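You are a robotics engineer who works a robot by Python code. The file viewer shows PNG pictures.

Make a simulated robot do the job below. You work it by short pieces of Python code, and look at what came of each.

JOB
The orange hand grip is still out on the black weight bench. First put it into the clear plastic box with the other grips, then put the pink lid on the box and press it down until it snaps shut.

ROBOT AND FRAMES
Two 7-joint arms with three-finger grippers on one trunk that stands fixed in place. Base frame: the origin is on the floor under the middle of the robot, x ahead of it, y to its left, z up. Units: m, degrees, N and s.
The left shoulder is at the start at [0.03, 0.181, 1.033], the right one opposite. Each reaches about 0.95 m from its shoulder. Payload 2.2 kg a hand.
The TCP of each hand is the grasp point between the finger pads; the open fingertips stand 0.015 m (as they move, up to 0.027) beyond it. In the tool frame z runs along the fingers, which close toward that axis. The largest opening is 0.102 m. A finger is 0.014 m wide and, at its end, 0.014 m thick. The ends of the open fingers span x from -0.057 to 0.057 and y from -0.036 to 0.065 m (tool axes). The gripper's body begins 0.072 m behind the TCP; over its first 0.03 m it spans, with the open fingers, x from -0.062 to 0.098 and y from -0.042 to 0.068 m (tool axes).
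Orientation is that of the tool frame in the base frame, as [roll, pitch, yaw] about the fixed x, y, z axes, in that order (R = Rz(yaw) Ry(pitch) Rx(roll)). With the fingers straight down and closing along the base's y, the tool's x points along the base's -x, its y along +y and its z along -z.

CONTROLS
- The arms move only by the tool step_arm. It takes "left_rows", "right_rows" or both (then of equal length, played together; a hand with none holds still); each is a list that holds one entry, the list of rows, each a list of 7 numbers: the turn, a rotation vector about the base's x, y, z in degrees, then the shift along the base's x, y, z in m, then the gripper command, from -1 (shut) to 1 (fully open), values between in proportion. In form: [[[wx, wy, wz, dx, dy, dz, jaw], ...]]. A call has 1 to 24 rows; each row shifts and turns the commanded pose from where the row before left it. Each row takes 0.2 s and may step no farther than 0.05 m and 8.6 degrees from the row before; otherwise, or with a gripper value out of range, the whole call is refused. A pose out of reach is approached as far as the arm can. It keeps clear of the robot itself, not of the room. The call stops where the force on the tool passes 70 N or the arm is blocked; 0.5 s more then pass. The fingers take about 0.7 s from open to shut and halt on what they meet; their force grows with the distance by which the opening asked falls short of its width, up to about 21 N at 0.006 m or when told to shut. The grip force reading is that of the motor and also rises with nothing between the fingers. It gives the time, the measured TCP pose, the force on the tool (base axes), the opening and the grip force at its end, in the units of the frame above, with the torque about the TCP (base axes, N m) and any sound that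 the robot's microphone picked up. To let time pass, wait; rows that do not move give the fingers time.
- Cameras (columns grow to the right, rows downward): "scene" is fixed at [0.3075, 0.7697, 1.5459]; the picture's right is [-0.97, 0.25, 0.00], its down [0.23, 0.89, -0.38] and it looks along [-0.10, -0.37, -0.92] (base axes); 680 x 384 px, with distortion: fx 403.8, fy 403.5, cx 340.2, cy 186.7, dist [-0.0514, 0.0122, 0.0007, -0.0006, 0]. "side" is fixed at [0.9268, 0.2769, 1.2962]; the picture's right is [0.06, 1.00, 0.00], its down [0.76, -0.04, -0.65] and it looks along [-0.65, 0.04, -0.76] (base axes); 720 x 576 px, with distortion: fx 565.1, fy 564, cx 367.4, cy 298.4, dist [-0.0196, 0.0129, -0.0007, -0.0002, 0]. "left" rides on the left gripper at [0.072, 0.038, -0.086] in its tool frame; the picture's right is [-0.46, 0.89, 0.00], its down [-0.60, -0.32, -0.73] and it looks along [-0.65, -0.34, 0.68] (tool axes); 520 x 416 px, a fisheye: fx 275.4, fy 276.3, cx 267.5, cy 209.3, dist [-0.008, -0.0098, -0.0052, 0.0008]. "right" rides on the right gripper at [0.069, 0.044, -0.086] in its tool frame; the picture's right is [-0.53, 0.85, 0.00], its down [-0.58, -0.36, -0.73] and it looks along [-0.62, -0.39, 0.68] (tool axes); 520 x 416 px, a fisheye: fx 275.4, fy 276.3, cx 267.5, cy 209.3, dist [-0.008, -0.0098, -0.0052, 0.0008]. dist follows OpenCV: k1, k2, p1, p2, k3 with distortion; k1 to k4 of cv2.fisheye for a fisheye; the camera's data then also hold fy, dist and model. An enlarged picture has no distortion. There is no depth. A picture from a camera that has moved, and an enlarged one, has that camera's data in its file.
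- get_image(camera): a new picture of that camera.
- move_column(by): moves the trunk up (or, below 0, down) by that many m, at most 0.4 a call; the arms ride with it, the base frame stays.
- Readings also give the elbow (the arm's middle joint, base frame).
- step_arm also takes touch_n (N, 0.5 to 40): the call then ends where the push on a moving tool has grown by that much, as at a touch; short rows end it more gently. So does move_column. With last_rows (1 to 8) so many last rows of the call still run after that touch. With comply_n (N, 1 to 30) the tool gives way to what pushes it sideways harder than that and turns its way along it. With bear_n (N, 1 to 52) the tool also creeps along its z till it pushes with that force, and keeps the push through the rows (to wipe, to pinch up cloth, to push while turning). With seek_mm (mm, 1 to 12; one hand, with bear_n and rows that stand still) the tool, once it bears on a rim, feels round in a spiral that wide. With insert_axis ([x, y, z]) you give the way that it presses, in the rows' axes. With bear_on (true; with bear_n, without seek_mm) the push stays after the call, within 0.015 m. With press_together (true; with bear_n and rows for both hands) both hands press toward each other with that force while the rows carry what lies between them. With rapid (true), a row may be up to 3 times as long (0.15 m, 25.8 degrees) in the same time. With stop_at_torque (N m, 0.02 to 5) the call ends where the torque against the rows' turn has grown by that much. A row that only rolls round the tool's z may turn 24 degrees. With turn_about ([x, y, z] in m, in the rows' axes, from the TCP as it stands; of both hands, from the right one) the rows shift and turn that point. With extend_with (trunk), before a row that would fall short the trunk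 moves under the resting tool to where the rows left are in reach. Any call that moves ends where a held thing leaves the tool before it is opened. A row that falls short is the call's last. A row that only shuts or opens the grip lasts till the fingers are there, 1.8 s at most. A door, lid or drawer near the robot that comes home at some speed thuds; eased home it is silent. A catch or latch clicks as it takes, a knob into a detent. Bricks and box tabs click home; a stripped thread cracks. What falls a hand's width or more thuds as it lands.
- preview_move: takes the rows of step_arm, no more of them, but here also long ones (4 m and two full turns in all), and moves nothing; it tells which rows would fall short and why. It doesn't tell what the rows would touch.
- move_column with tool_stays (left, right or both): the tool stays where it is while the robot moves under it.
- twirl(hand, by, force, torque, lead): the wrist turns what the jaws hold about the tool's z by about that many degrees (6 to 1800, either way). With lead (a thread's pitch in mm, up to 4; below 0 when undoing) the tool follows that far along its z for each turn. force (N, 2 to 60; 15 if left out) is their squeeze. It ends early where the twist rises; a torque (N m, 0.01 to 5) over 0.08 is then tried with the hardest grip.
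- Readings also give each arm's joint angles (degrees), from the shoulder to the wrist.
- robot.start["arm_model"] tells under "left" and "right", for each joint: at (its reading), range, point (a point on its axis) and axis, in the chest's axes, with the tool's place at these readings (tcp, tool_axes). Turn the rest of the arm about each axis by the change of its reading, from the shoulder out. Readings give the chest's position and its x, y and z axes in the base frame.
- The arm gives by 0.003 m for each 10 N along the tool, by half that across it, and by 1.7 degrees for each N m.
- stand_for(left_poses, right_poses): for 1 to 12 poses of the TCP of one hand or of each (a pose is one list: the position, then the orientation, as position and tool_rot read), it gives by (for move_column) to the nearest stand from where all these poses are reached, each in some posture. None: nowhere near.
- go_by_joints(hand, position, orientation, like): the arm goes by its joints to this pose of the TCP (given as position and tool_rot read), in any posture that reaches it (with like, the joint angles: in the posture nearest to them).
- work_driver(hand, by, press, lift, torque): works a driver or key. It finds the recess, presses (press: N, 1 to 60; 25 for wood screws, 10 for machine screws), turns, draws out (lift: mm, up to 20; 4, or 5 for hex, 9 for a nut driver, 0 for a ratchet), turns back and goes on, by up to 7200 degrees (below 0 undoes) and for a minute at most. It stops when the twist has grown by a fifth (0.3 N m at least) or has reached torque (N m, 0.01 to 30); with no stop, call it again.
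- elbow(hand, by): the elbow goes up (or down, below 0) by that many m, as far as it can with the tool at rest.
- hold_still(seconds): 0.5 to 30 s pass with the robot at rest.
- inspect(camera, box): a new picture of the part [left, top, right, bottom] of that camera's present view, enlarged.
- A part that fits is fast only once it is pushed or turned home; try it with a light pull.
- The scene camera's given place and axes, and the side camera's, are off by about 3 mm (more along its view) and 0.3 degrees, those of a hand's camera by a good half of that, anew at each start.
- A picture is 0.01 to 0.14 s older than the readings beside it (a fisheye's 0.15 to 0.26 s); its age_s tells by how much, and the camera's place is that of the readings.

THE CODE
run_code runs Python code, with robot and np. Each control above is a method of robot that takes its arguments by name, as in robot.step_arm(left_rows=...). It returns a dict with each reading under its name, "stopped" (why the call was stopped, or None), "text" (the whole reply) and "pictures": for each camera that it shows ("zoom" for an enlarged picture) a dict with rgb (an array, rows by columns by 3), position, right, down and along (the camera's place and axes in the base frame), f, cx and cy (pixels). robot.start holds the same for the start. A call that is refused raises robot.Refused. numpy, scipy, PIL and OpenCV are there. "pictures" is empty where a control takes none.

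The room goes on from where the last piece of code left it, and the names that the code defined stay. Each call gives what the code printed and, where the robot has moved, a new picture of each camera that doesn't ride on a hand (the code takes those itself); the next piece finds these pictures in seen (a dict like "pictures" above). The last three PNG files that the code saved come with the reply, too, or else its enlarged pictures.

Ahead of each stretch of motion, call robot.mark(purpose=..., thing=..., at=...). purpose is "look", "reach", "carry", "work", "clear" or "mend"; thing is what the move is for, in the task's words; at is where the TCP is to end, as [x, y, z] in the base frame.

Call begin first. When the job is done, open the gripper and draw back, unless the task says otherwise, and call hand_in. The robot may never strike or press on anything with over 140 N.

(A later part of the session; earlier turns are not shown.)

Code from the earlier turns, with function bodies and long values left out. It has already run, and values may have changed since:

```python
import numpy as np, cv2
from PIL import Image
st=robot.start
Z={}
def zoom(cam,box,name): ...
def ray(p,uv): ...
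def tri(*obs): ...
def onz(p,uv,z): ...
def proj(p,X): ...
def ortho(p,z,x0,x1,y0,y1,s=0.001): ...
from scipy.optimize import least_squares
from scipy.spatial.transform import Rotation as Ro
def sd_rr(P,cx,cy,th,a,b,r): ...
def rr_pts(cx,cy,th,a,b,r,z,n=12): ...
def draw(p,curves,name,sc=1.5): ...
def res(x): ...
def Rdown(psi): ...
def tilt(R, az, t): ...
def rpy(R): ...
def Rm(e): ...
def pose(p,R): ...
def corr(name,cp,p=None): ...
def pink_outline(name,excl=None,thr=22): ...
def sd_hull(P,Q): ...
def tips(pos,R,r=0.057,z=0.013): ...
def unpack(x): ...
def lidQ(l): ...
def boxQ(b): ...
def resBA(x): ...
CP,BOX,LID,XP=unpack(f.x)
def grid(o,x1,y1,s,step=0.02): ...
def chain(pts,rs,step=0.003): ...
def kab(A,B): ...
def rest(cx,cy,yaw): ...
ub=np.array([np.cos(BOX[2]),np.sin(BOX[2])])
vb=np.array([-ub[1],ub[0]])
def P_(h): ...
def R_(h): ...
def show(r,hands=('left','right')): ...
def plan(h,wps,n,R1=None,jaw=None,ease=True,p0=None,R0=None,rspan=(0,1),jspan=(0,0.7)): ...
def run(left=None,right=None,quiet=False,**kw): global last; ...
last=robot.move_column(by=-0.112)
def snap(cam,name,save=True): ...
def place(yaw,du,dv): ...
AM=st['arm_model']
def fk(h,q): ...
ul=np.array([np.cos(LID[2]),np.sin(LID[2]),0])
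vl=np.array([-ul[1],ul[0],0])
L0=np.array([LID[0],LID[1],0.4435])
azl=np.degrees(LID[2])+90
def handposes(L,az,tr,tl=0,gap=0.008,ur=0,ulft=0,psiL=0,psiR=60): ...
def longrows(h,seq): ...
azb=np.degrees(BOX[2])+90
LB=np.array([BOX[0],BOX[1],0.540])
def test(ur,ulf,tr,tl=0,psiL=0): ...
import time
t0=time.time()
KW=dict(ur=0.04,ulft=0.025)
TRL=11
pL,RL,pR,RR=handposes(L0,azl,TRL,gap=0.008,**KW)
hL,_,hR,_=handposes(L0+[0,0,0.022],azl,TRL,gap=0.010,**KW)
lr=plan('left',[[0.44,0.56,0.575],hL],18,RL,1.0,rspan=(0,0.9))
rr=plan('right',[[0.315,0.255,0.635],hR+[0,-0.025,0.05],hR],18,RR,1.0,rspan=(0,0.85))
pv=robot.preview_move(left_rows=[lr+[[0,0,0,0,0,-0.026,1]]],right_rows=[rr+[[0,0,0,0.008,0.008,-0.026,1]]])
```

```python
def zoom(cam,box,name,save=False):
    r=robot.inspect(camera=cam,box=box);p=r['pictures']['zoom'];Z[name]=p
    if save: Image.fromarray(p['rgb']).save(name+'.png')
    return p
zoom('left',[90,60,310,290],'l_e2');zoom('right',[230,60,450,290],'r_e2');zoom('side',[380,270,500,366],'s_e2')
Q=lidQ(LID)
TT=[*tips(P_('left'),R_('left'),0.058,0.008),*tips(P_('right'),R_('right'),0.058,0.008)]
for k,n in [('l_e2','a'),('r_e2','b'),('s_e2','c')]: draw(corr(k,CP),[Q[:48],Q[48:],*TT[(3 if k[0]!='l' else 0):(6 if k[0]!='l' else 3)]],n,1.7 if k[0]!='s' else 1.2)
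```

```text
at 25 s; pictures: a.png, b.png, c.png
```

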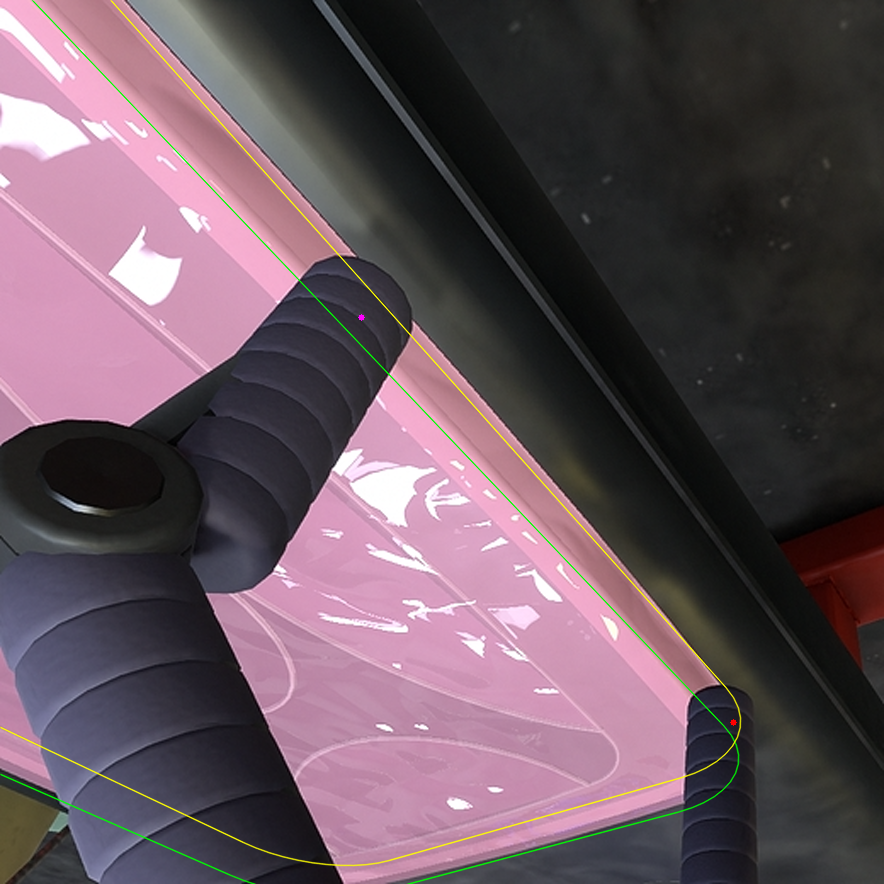

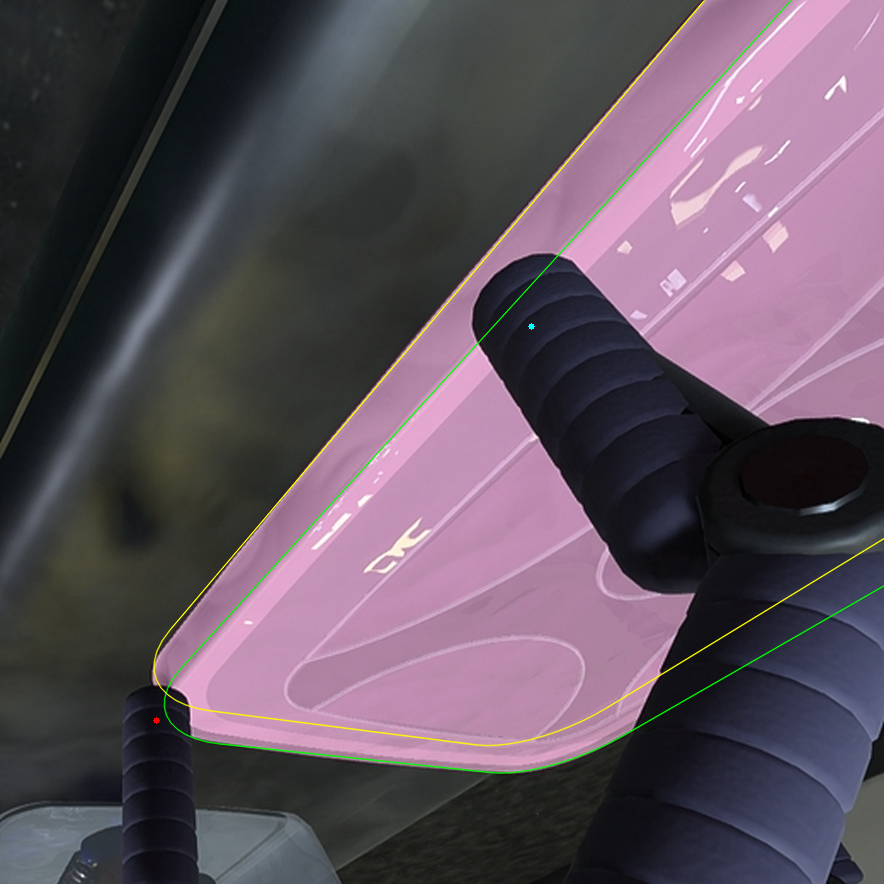

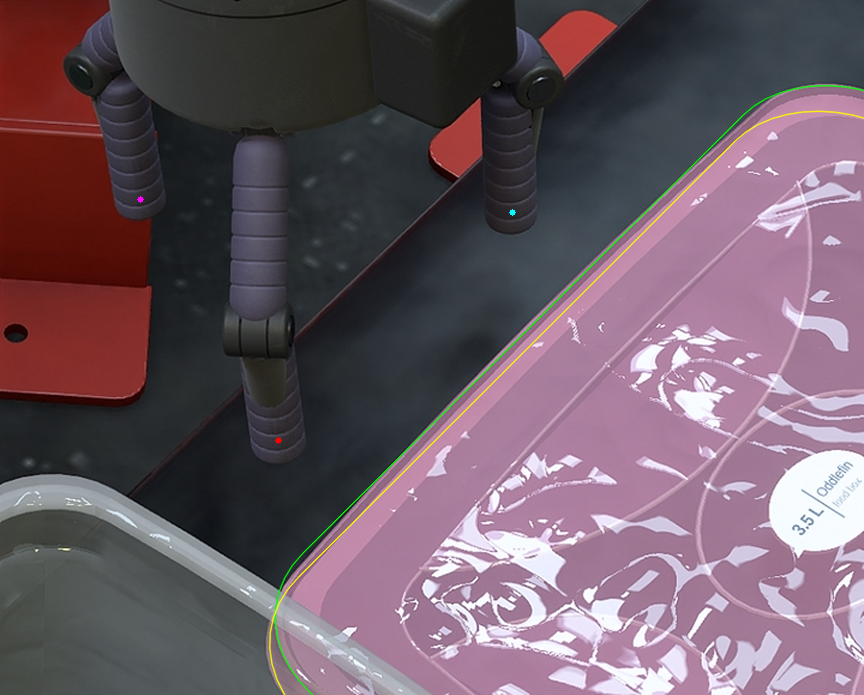

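```python
L0[2]=0.4415
pL,RL,pR,RR=handposes(L0,azl,TRL,gap=0.004,**KW)
lr=plan('left',[pL],5,RL);rr=plan('right',[pR],5,RR)
z0=[[0,0,0,0,0,0,1.0]]
print(robot.preview_move(left_rows=[lr],right_rows=[rr])['text'])
r=run(lr+z0*2,rr+z0*2,touch_n=4);print(pL,pR)
def three(tag,sbox=[380,270,600,446]):
    zoom('left',[90,60,310,290],'l_'+tag,True);zoom('right',[230,60,450,290],'r_'+tag,True);zoom('side',sbox,'s_'+tag,True)
three('f')
```

```text
every row is in reach
stopped: None t 27.0
left [0.4381, 0.6205, 0.4587] [-180.0, 0.0, 134.9] F [0.0, 0.0, -0.5] T [-0.04, 0.0, -0.02] open 0.0999 0.0 q [50.2, 58.5, 10.3, 61.5, -22.0, 35.8, -79.1]
right [0.2635, 0.4226, 0.4537] [174.4, 9.4, -165.3] F [-0.4, 0.1, -0.6] T [0.0, -0.01, 0.0] open 0.0994 0.0 q [-66.0, 89.9, 23.5, 46.7, -24.4, 30.0, 71.7]
{'left_mean force': [0.28, 0.14, -0.22], 'right_mean force': [-0.13, -0.45, -0.19], "left joints allow a turn about the tool's z of": [90.0, -250.0], "right joints allow a turn about the tool's z of": [100.0, -240.0]}
[0.4388 0.621  0.4585] [0.2636 0.4243 0.4529]
at 27 s; pictures: scene, side, l_f.png, r_f.png, s_f.png
```

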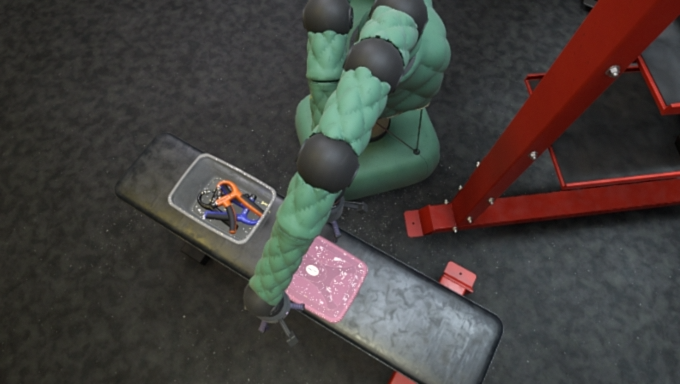

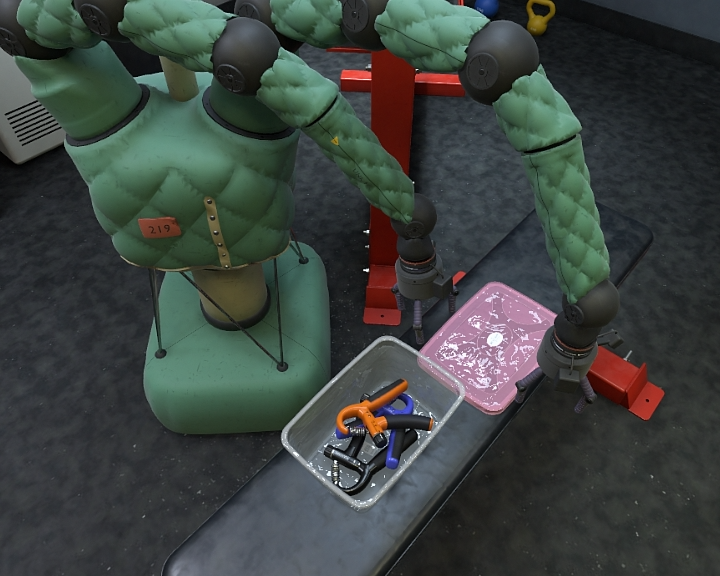

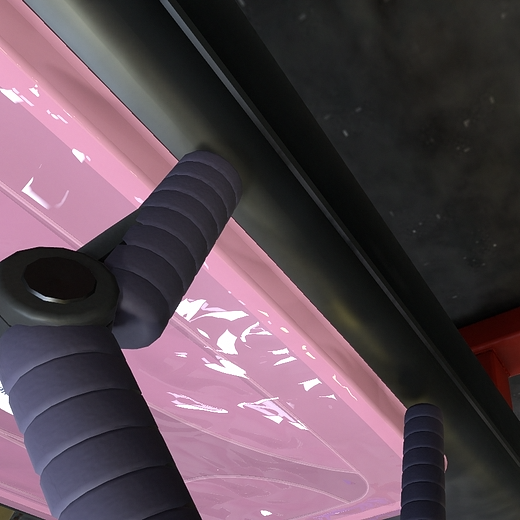

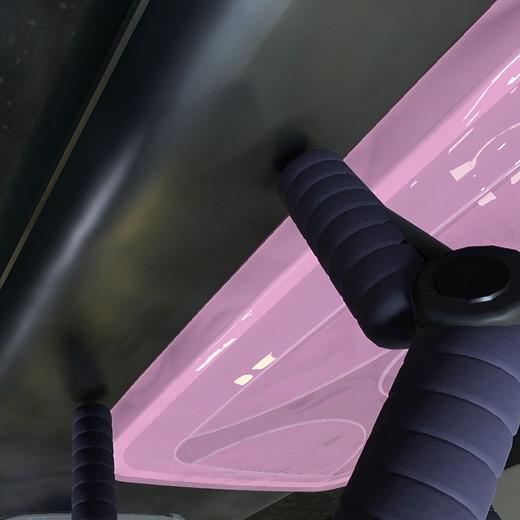

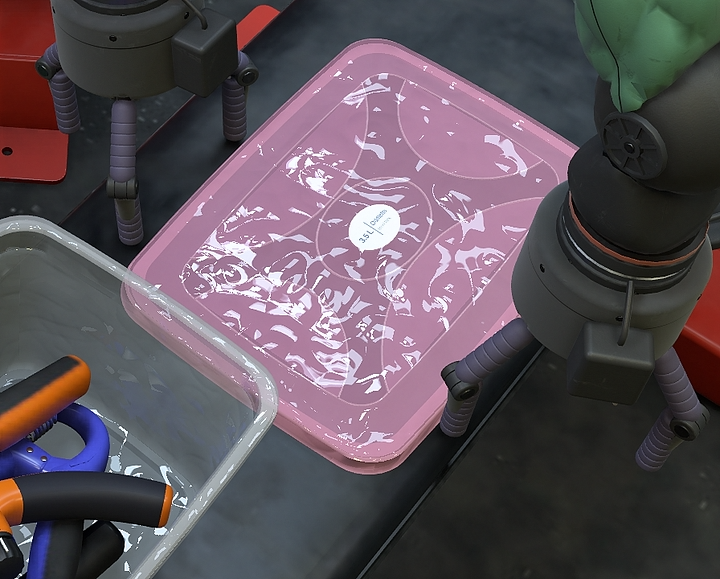

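```python
def sh(d,n=1,w=(0,0,0)): return [[*[float(a)/n for a in w],*[float(a)/n for a in d],1.0]]*n
r=run(sh(-0.003*vl+[0,0,-0.0005],2),sh(0.005*vl+[0,0,-0.001],2),touch_n=5)
r=run(z0*7,z0*7,press_together=True,bear_n=8)
print(r['text'][-500:])
three('h')
```

```text
stopped: None t 28.2
left [0.4385, 0.6191, 0.4573] [179.8, 0.1, 134.9] F [2.9, 2.5, -0.1] T [0.01, -0.03, -0.07] open 0.0991 0.0 q [50.2, 58.0, 10.8, 62.2, -22.4, 35.0, -78.3]
right [0.2668, 0.4276, 0.4514] [174.6, 9.6, -165.2] F [-2.4, -1.9, -0.3] T [0.0, 0.06, 0.18] open 0.1 0.0 q [-65.9, 90.9, 22.7, 45.7, -24.2, 30.8, 71.2]
{"left joints allow a turn about the tool's z of": [90.0, -250.0], "right joints allow a turn about the tool's z of": [100.0, -240.0]}
stopped: None t 29.8
left [0.4375, 0.6186, 0.4582] [179.3, 0.1, 135.5] F [5.9, 4.7, -0.1] T [0.09, -0.07, 0.13] open 0.0991 0.0 q [50.2, 57.5, 11.0, 62.6, -22.7, 34.4, -77.7]
right [0.2682, 0.4269, 0.451] [174.9, 9.4, -164.9] F [-7.1, -5.1, 1.8] T [-0.03, 0.03, 0.17] open 0.1011 0.8 q [-65.9, 91.5, 22.3, 45.1, -24.0, 31.5, 70.8]
{'left_mean force': [5.26, 3.82, -0.54], 'right_mean force': [-5.33, -3.81, 0.48], "left joints allow a turn about the tool's z of": [90.0, -250.0], "right joints allow a turn about the tool's z of": [100.0, -240.0]}
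e: [-5.33, -3.81, 0.48]
right_torque: [-0.03, 0.03, 0.17]
right_opening: 0.1011
right_gripper_force: 0.8
right_joint angles: [-65.9, 91.5, 22.3, 45.1, -24.0, 31.5, 70.8]
right_elbow: [0.1721, 0.1558, 0.9181]
left joints allow a turn about the tool's z of: [90.0, -250.0]
right joints allow a turn about the tool's z of: [100.0, -240.0]
trunk travel left (down, up): [-0.004, 0.536]
chest position: [0.0014, 0.0034, 0.9179]
chest axes: [[1.0, 0.0, -0.0024], [0.0, 1.0, -0.0038], [0.0024, 0.0038, 1.0]]
at 30 s; pictures: scene, side, l_h.png, r_h.png, s_h.png
```

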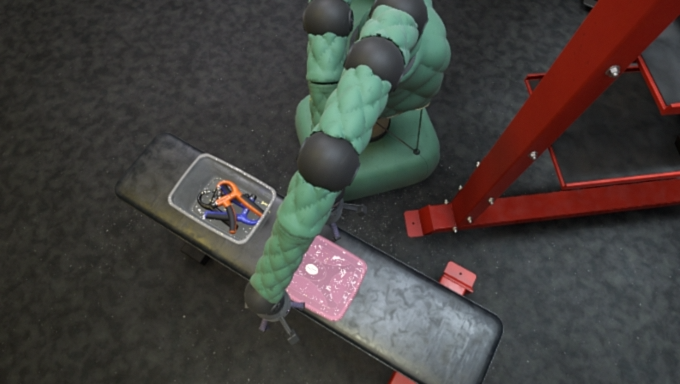

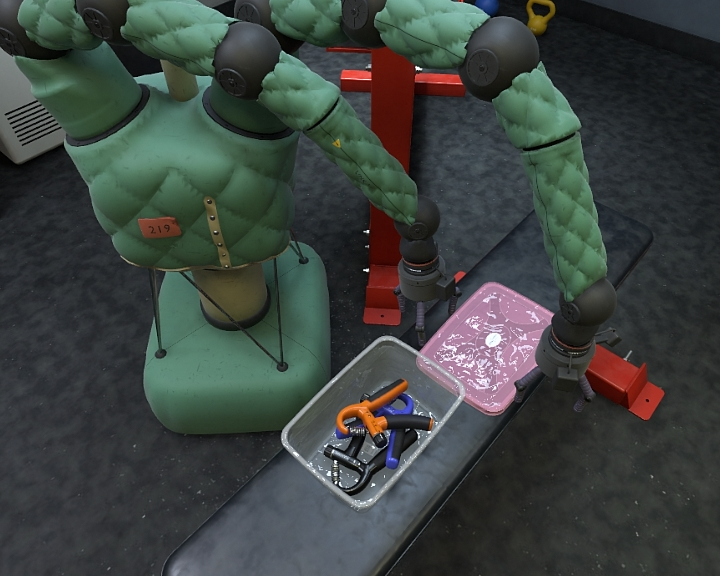

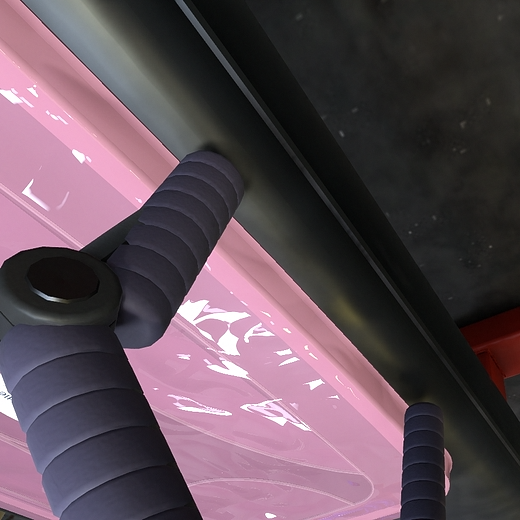

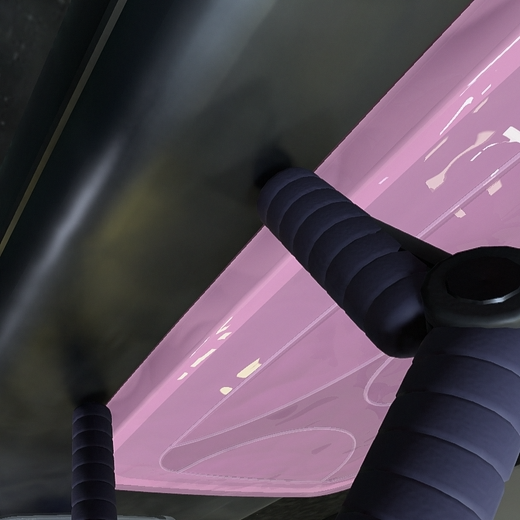

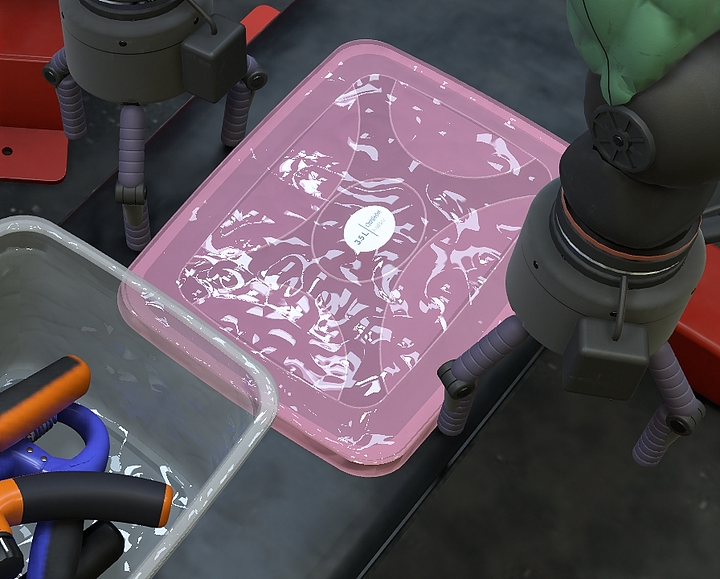

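```python
eL=handposes(LB,azb,TRL,gap=0,**KW)
robot.mark(purpose='carry',thing='pink lid',at=[float(v) for v in eL[0]])
up=[[0,0,0,0,0,d,1.0] for d in [0.001,0.002,0.003,0.004,0.005,0.005,0.003,0.002]]
r=run(up,up,press_together=True,bear_n=6.5)
three('i')
```

```text
stopped: None t 32.1
left [0.4371, 0.6188, 0.4844] [179.6, 0.1, 135.6] F [4.7, 3.7, -0.2] T [0.07, -0.1, 0.14] open 0.0991 0.0 q [49.7, 54.0, 11.3, 65.3, -22.4, 35.2, -77.5]
right [0.2675, 0.4259, 0.4756] [175.0, 9.4, -164.9] F [-5.3, -4.3, -0.6] T [-0.03, 0.07, 0.22] open 0.0999 0.1 q [-66.3, 87.4, 23.2, 47.9, -23.6, 31.9, 70.7]
{"left joints allow a turn about the tool's z of": [90.0, -250.0], "right joints allow a turn about the tool's z of": [100.0, -240.0]}
at 32 s; pictures: scene, side, l_i.png, r_i.png, s_i.png
```

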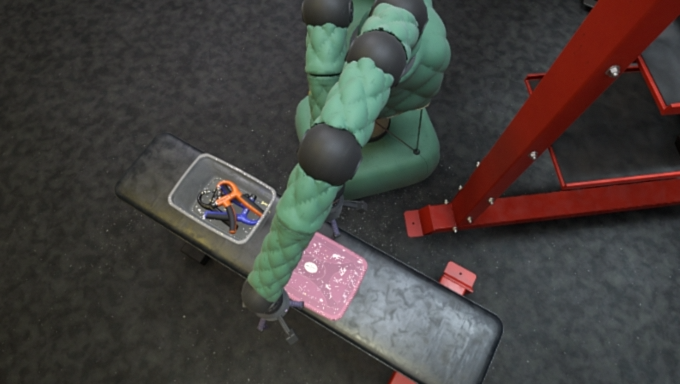

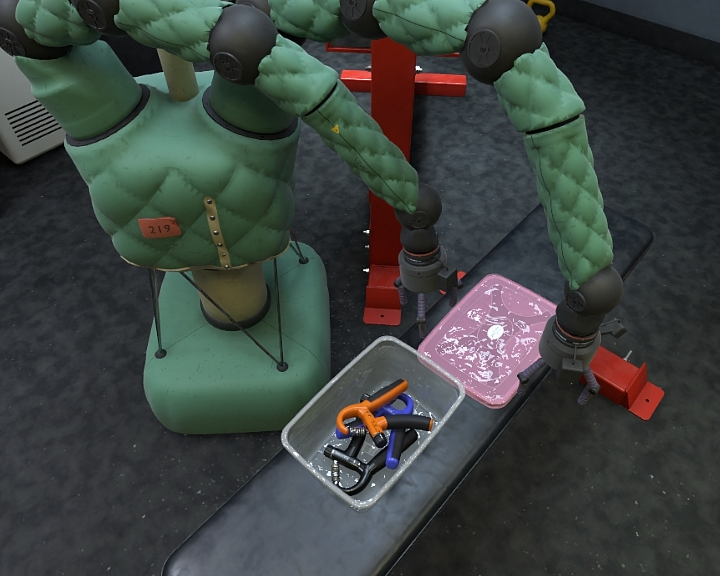

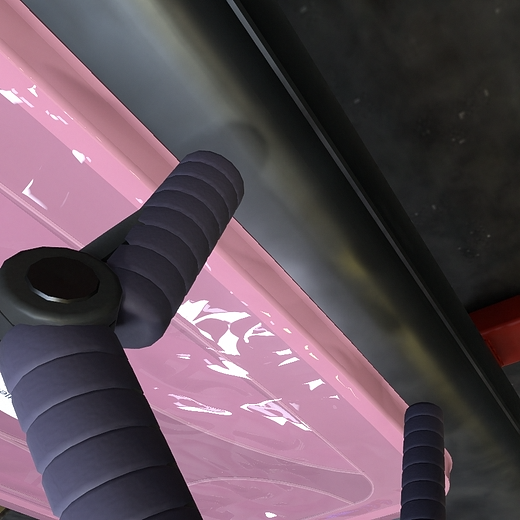

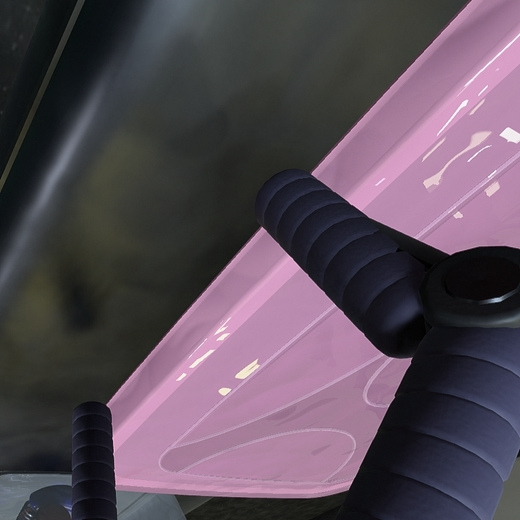

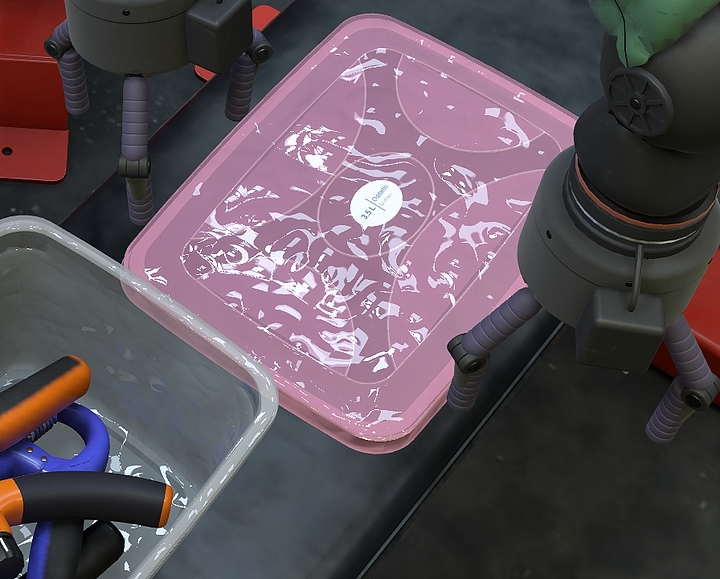

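```python
def both(wps,n,yaw=0):
    rows=plan('left',wps,n,Ro.from_euler('z',yaw,degrees=True).as_matrix(),1.0,p0=np.zeros(3),R0=np.eye(3));return rows
d=np.array([BOX[0]-0.3305,BOX[1]-0.542,0])
dh=d/np.linalg.norm(d)
r1=both([[0,0,0.07],0.012*dh+[0,0,0.105]],12)
print(robot.preview_move(left_rows=[r1],right_rows=[r1])['text'])
r=run(r1,r1,press_together=True,bear_n=6.5)
ok=r['stopped'] is None and np.dot(r['left_force'],vl)>4
three('j',[360,230,600,422])
a=Z['l_j']['rgb'].astype(int);b=Z['l_i']['rgb'].astype(int)
dm=((a[...,0]-a[...,1]>25)!=(b[...,0]-b[...,1]>25)).mean();print('mask change',dm)
if ok and dm<0.015:
    r2=both([d-0.012*dh+[0,0,-0.006]],24)
    pv=robot.preview_move(left_rows=[r2],right_rows=[r2])['text'];print(pv)
    if pv.startswith('every'):
        r=run(r2,r2,press_together=True,bear_n=6.5)
        three('k',[240,300,520,524])
```

```text
every row is in reach
stopped: None t 35.0
left [0.4448, 0.6087, 0.5907] [179.4, 0.1, 135.6] F [5.5, 3.3, -0.1] T [0.04, -0.09, 0.16] open 0.0991 0.1 q [46.4, 40.9, 11.3, 74.0, -21.4, 40.2, -76.2]
right [0.2742, 0.4178, 0.579] [175.0, 9.4, -164.9] F [-5.6, -3.4, -0.4] T [-0.08, 0.02, 0.22] open 0.0999 0.0 q [-66.8, 71.6, 25.3, 58.4, -21.5, 35.0, 68.8]
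{"left joints allow a turn about the tool's z of": [90.0, -250.0], "right joints allow a turn about the tool's z of": [100.0, -240.0]}
mask change 0.01937869822485207
at 35 s; pictures: scene, side, l_j.png, r_j.png, s_j.png
```

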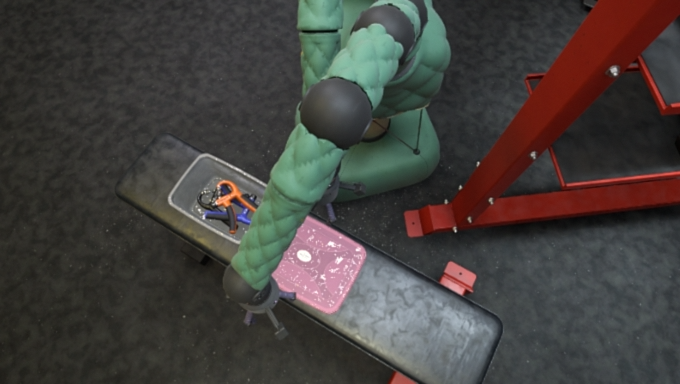

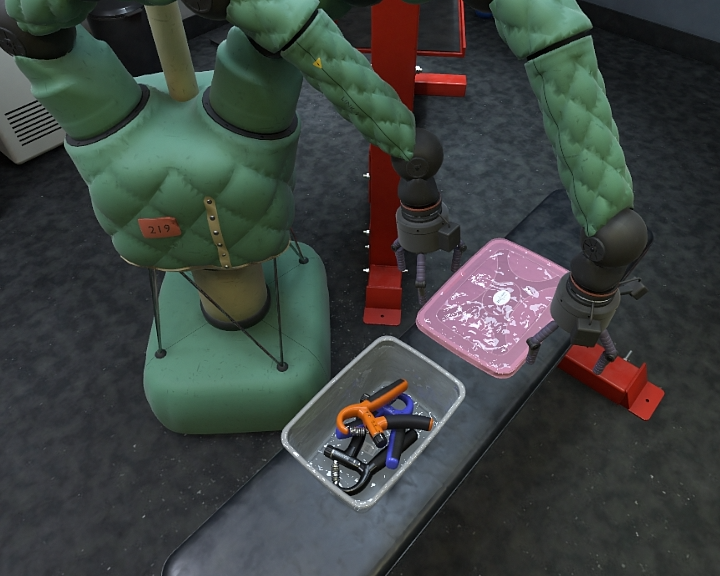

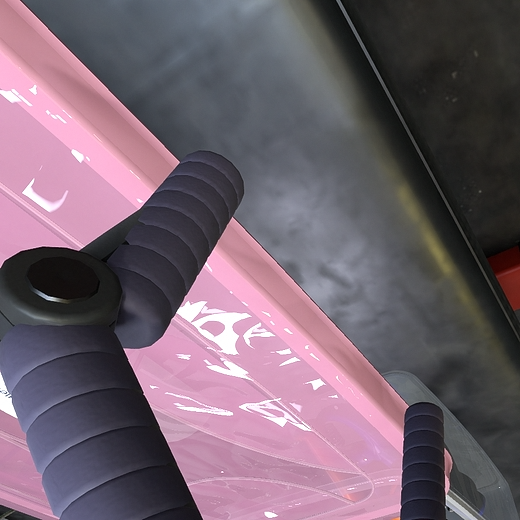

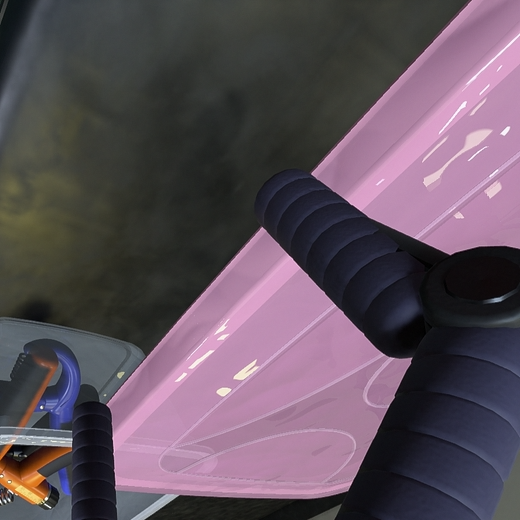

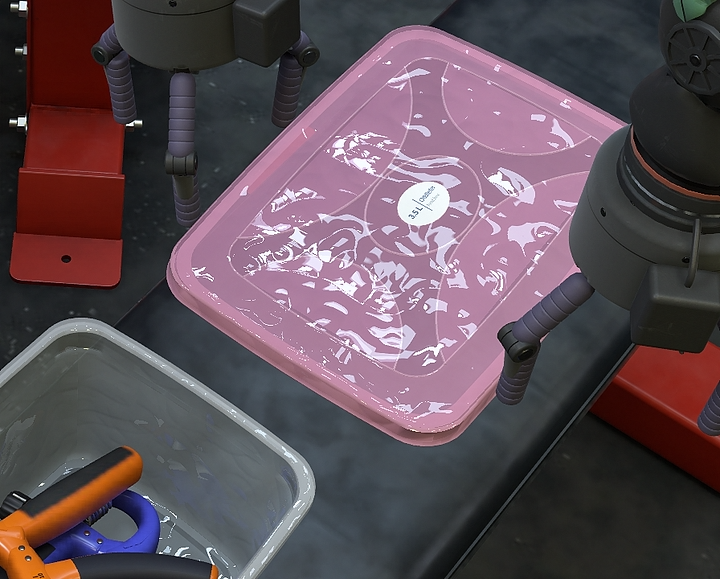

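```python
zoom('scene',[245,205,385,325],'c_j');snap('left','l_jf',False);snap('right','r_jf',False)
LQ=np.concatenate([rr_pts(0,0,0,0.1320,0.0915,0.0324,0.0),rr_pts(0,0,0,0.1322,0.0918,0.0327,-0.0125)])
def lid_world(x): return Ro.from_euler('xyz',x[3:],degrees=True).apply(LQ)+x[:3]
from scipy.ndimage import map_coordinates
from scipy.spatial import ConvexHull
def edge_pts(p,x,w=10,n=160):
    uv=proj(p,lid_world(x));H=uv[ConvexHull(uv).vertices];H=np.r_[H,H[:1]]
    d=np.r_[0,np.cumsum(np.linalg.norm(np.diff(H,axis=0),axis=1))];out=[]
    im=p['rgb'].astype(float);pk=np.minimum(im[...,0]-im[...,1],(im[...,2]-im[...,1])*4+10);hh,ww=pk.shape
    for t in np.arange(0,d[-1],8):
        i=np.searchsorted(d,t,'right')-1;e=(H[i+1]-H[i])/(d[i+1]-d[i]);c=H[i]+e*(t-d[i]);nn=np.array([e[1],-e[0]])
        if not(w<c[0]<ww-w and w<c[1]<hh-w): continue
        ss=np.arange(-w,w+.01,0.5);v=map_coordinates(pk,[c[1]+ss*nn[1],c[0]+ss*nn[0]],order=1)
        k=np.where(v>22)[0]
        if len(k)>4 and k[-1]<len(ss)-3: out.append(c+ss[k[-1]]*nn+0.25*nn)
    return np.array(out)
def fitlid(names,x0,label=None,ws=(14,6,4)):
    x=np.array(x0,float)
    for w in ws:
        ps=[corr(k,CP) for k in names];E=[edge_pts(p,x,w) for p in ps]
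        def rs(x):
            W=lid_world(x);R=[]
            for p,e in zip(ps,E):
                if len(e): R.append(sd_hull(e,proj(p,W))*np.linalg.norm(p['position']-x[:3])/p['f']/0.0004)
            return np.concatenate(R)
        f=least_squares(rs,x,x_scale=[.001]*3+[.5]*3,loss='cauchy');x=f.x
    print(names,[len(e) for e in E],x,'med',np.median(abs(f.fun)).round(2));return x
x0=[0.338,0.533,0.585,0,0,-44.4]
xa=fitlid(['s_j','c_j'],x0);xb=fitlid(['s_j','c_j','l_j','r_j'],x0)
for k,n in [('s_j','a'),('c_j','b'),('l_j','c')]:
    W=lid_world(xb);draw(corr(k,CP),[W[:48],W[48:]],n,1.3)
```

```text
['s_j', 'c_j'] [117, 75] [  0.3359   0.5334   0.5815   0.4334   0.2227 -44.0027] med 1.22
['s_j', 'c_j', 'l_j', 'r_j'] [100, 75, 60, 66] [  0.337    0.5342   0.5819  -0.9594   0.1567 -43.4503] med 1.17
at 35 s; pictures: a.png, b.png, c.png
```

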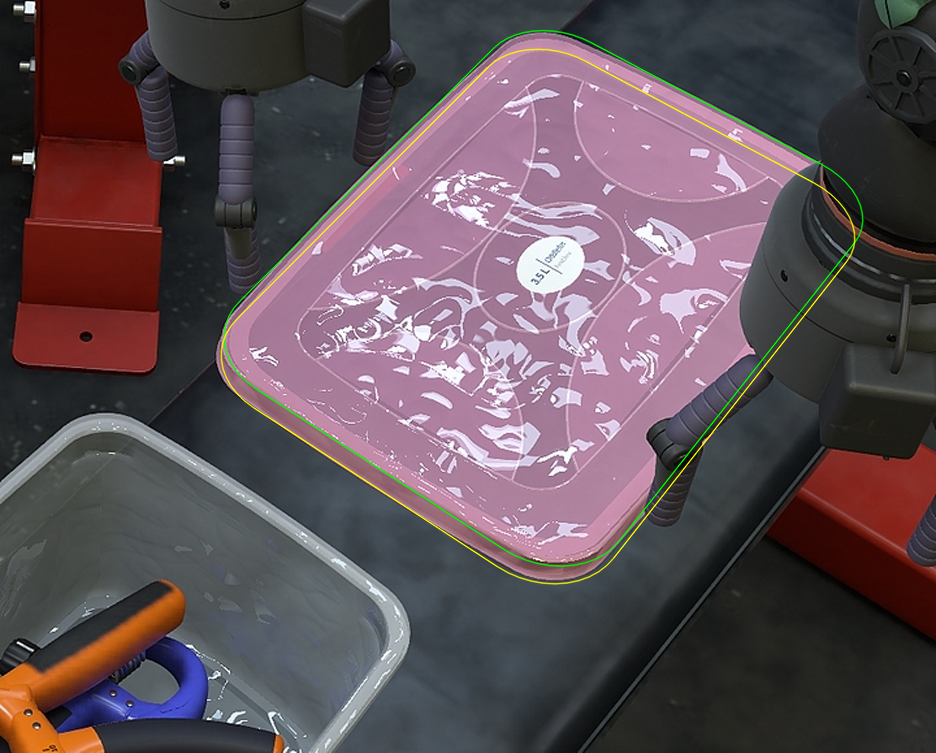

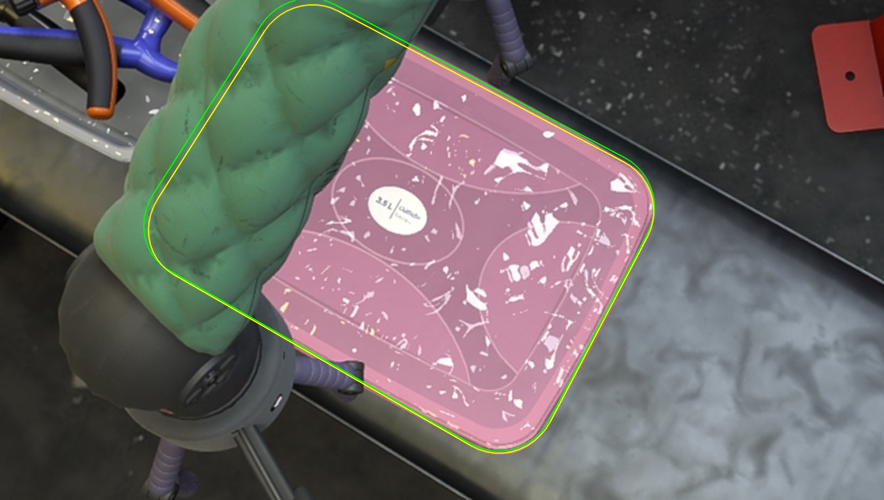

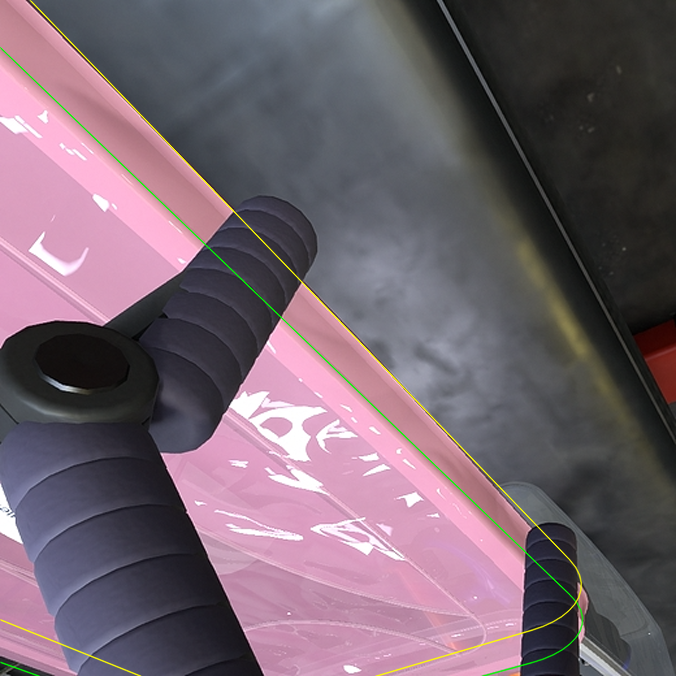

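```python
CB={'N':[330,305,450,401],'E':[395,345,515,441],'S':[300,440,420,536],'W':[255,385,375,481]}
for k,b in CB.items(): zoom('side',b,'s_rim'+k)
zoom('side',[260,315,500,520],'s_rim');zoom('scene',[150,140,265,240],'c_rim')
d=np.array([BOX[0]-0.3362,BOX[1]-0.5333,0])
r2=both([0.75*d+[0,0,-0.003],d+[0,0,-0.012]],24,0.2*0)
pv=robot.preview_move(left_rows=[r2],right_rows=[r2])['text'];print(pv)
Pj=(P_('left')+P_('right'))/2
if pv.startswith('every'):
    r=run(r2,r2,press_together=True,bear_n=6.5)
    three('k',[260,315,500,520])
```

```text
every row is in reach
stopped: None t 40.4
left [0.6222, 0.3877, 0.577] [179.7, 0.1, 135.5] F [5.3, 4.8, -0.2] T [0.08, -0.05, 0.11] open 0.0991 0.1 q [21.3, 53.8, 12.2, 62.5, -26.4, 46.3, -48.4]
right [0.4529, 0.1962, 0.5693] [174.9, 9.3, -165.0] F [-5.2, -4.9, 0.2] T [-0.08, 0.03, 0.13] open 0.0999 0.0 q [-36.2, 53.3, 34.1, 74.5, -38.9, 24.0, 56.0]
{"left joints allow a turn about the tool's z of": [120.0, -220.0], "right joints allow a turn about the tool's z of": [130.0, -230.0]}
at 40 s; pictures: scene, side, l_k.png, r_k.png, s_k.png
```

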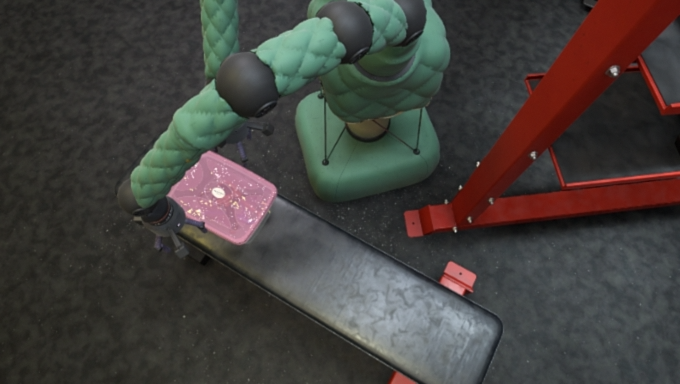

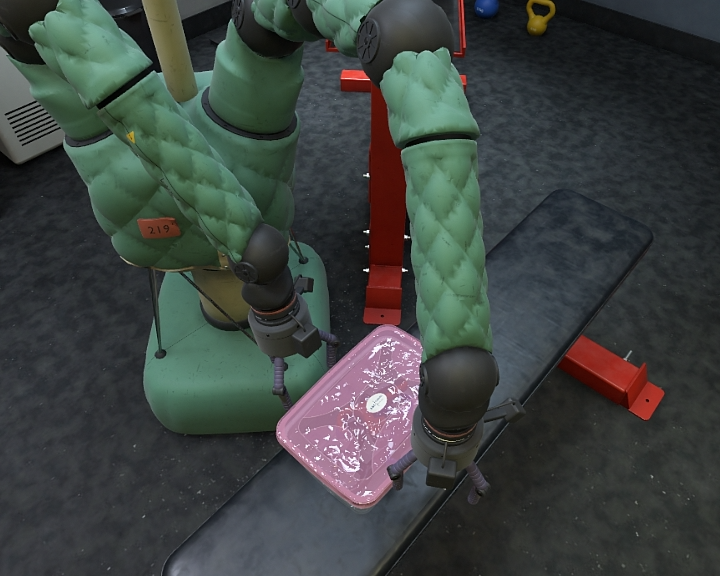

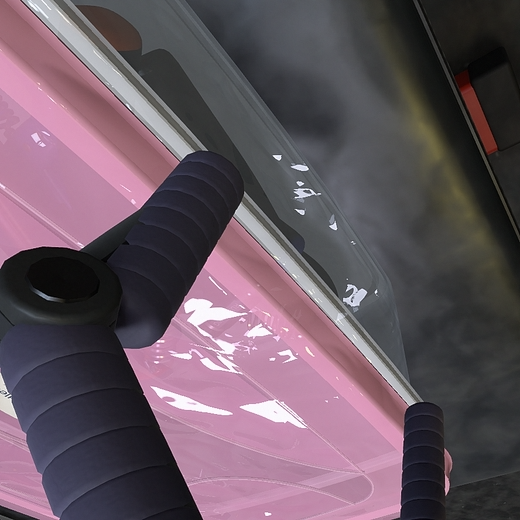

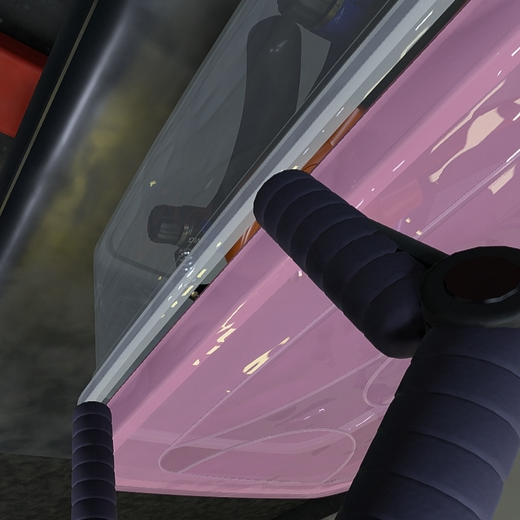

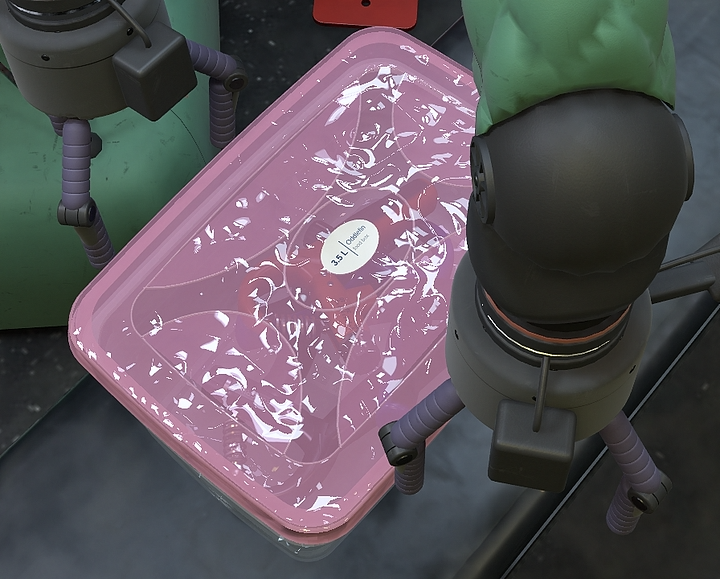

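```python
zoom('scene',[145,140,305,255],'c_k');zoom('left',[90,60,310,290],'l_k');zoom('right',[230,60,450,290],'r_k');zoom('side',[260,315,500,520],'s_k')
x0=[BOX[0],BOX[1],0.570,0,0,-44]
xa=fitlid(['s_k','c_k'],x0);xb=fitlid(['s_k','c_k','l_k','r_k'],x0)
print(BOX,np.degrees(BOX[2]))
for k,n in [('c_k','a'),('r_k','b'),('l_k','c')]:
    W=lid_world(xa);draw(corr(k,CP),[W[:48],W[48:],rr_pts(*BOX),rr_pts(*BOX[:6],BOX[6]-0.003)],n,1.7)
```

```text
['s_k', 'c_k'] [108, 76] [  0.5139   0.3127   0.5687  -0.1404   0.8574 -43.8071] med 1.16
['s_k', 'c_k', 'l_k', 'r_k'] [107, 80, 63, 83] [  0.515    0.3131   0.5707  -0.5291  -0.4692 -43.5919] med 1.26
[ 0.5145  0.3127 -0.7647  0.1287  0.0875  0.0313  0.5461] -43.81229137482299
at 40 s; pictures: a.png, b.png, c.png
```

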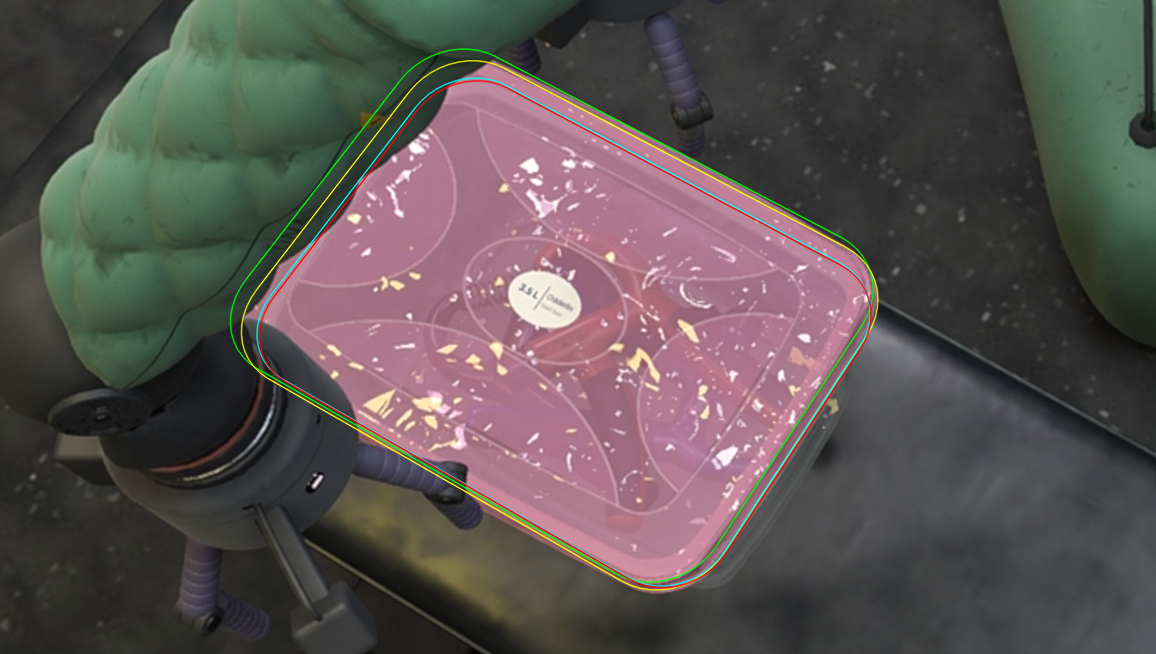

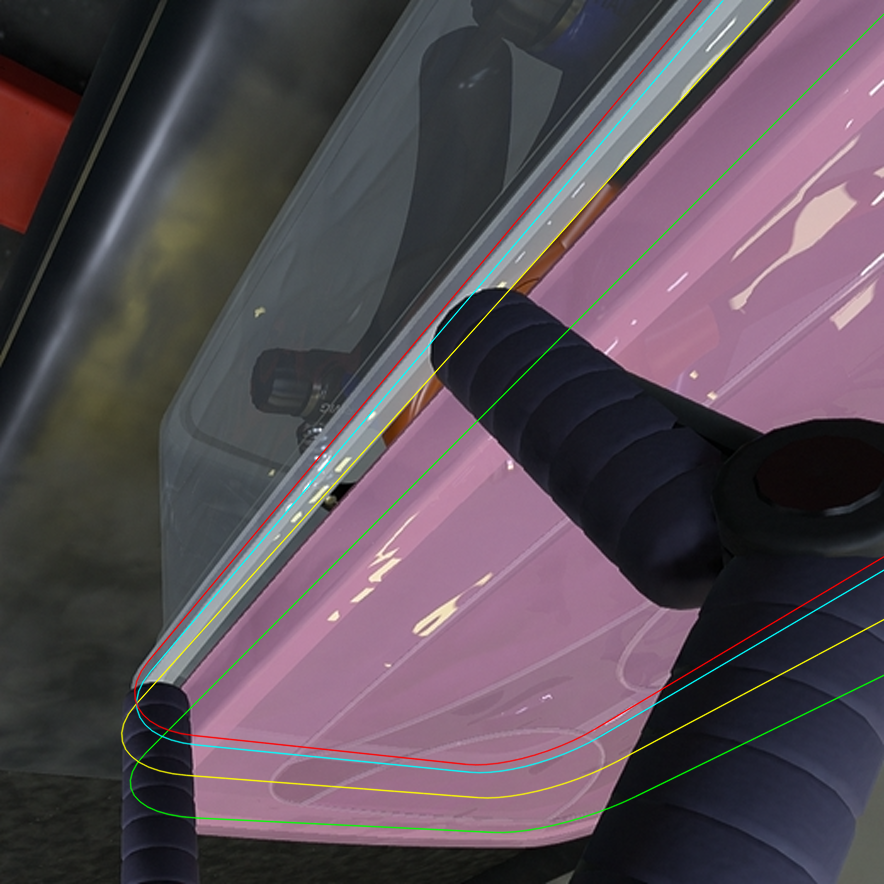

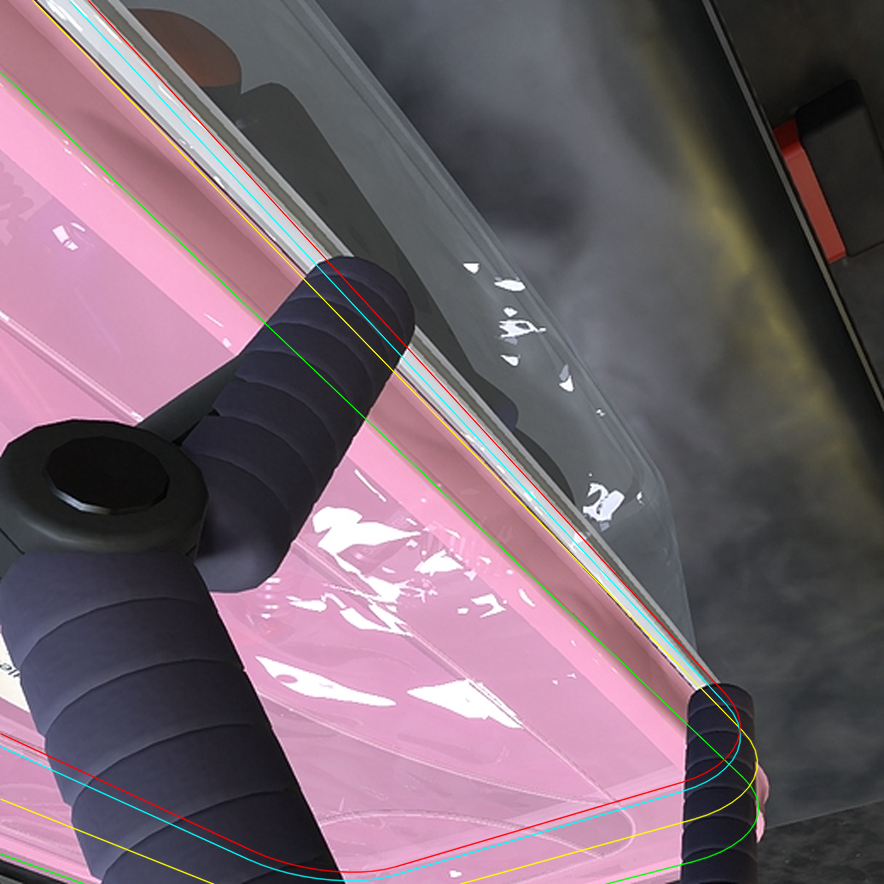

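```python
vb3=np.array([*vb,0]);ub3=np.array([*ub,0])
r3=both([-0.0005*vb3+[0,0,-0.012]],5)+z0*2
r=run(r3,r3,press_together=True,bear_n=6.5)
def four(tag):
    zoom('scene',[145,140,305,255],'c_'+tag);zoom('left',[90,60,310,290],'l_'+tag);zoom('right',[230,60,450,290],'r_'+tag);zoom('side',[260,315,500,520],'s_'+tag)
four('m')
x0=[BOX[0],BOX[1],0.559,0,0,-43.8]
xa=fitlid(['s_m','c_m'],x0);xb=fitlid(['s_m','c_m','l_m','r_m'],x0)
W=lid_world(np.array([BOX[0],BOX[1],0.559,0,0,np.degrees(BOX[2])]))
draw(corr('s_m',CP),[W[:48],W[48:]],'a',1.5)
Image.fromarray(cv2.resize(np.hstack([Z['l_m']['rgb'],Z['r_m']['rgb']]),None,fx=1.4,fy=1.4,interpolation=cv2.INTER_CUBIC)).save('b.png')
draw(corr('c_m',CP),[W[:48],W[48:]],'c',1.7)
```

```text
stopped: None t 42.0
left [0.6225, 0.3884, 0.5653] [179.6, 0.1, 135.5] F [5.5, 4.0, -0.7] T [0.05, -0.08, 0.09] open 0.0991 0.1 q [21.6, 55.1, 12.3, 61.6, -26.6, 45.8, -48.4]
right [0.4535, 0.1972, 0.558] [174.9, 9.4, -165.0] F [-4.7, -4.0, 0.6] T [-0.05, 0.02, 0.22] open 0.0999 0.1 q [-35.8, 54.6, 34.6, 73.3, -40.0, 23.4, 56.8]
{'left_mean force': [5.15, 3.79, 0.06], 'right_mean force': [-4.87, -4.26, -0.46], "left joints allow a turn about the tool's z of": [120.0, -220.0], "right joints allow a turn about the tool's z of": [130.0, -230.0]}
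['s_m', 'c_m'] [110, 78] [  0.5143   0.3125   0.5572   0.2052   0.6611 -43.6628] med 1.27
['s_m', 'c_m', 'l_m', 'r_m'] [107, 77, 63, 87] [  0.5151   0.3128   0.5588  -0.0376  -0.0215 -43.5256] med 0.99
at 42 s; pictures: scene, side, a.png, b.png, c.png
```

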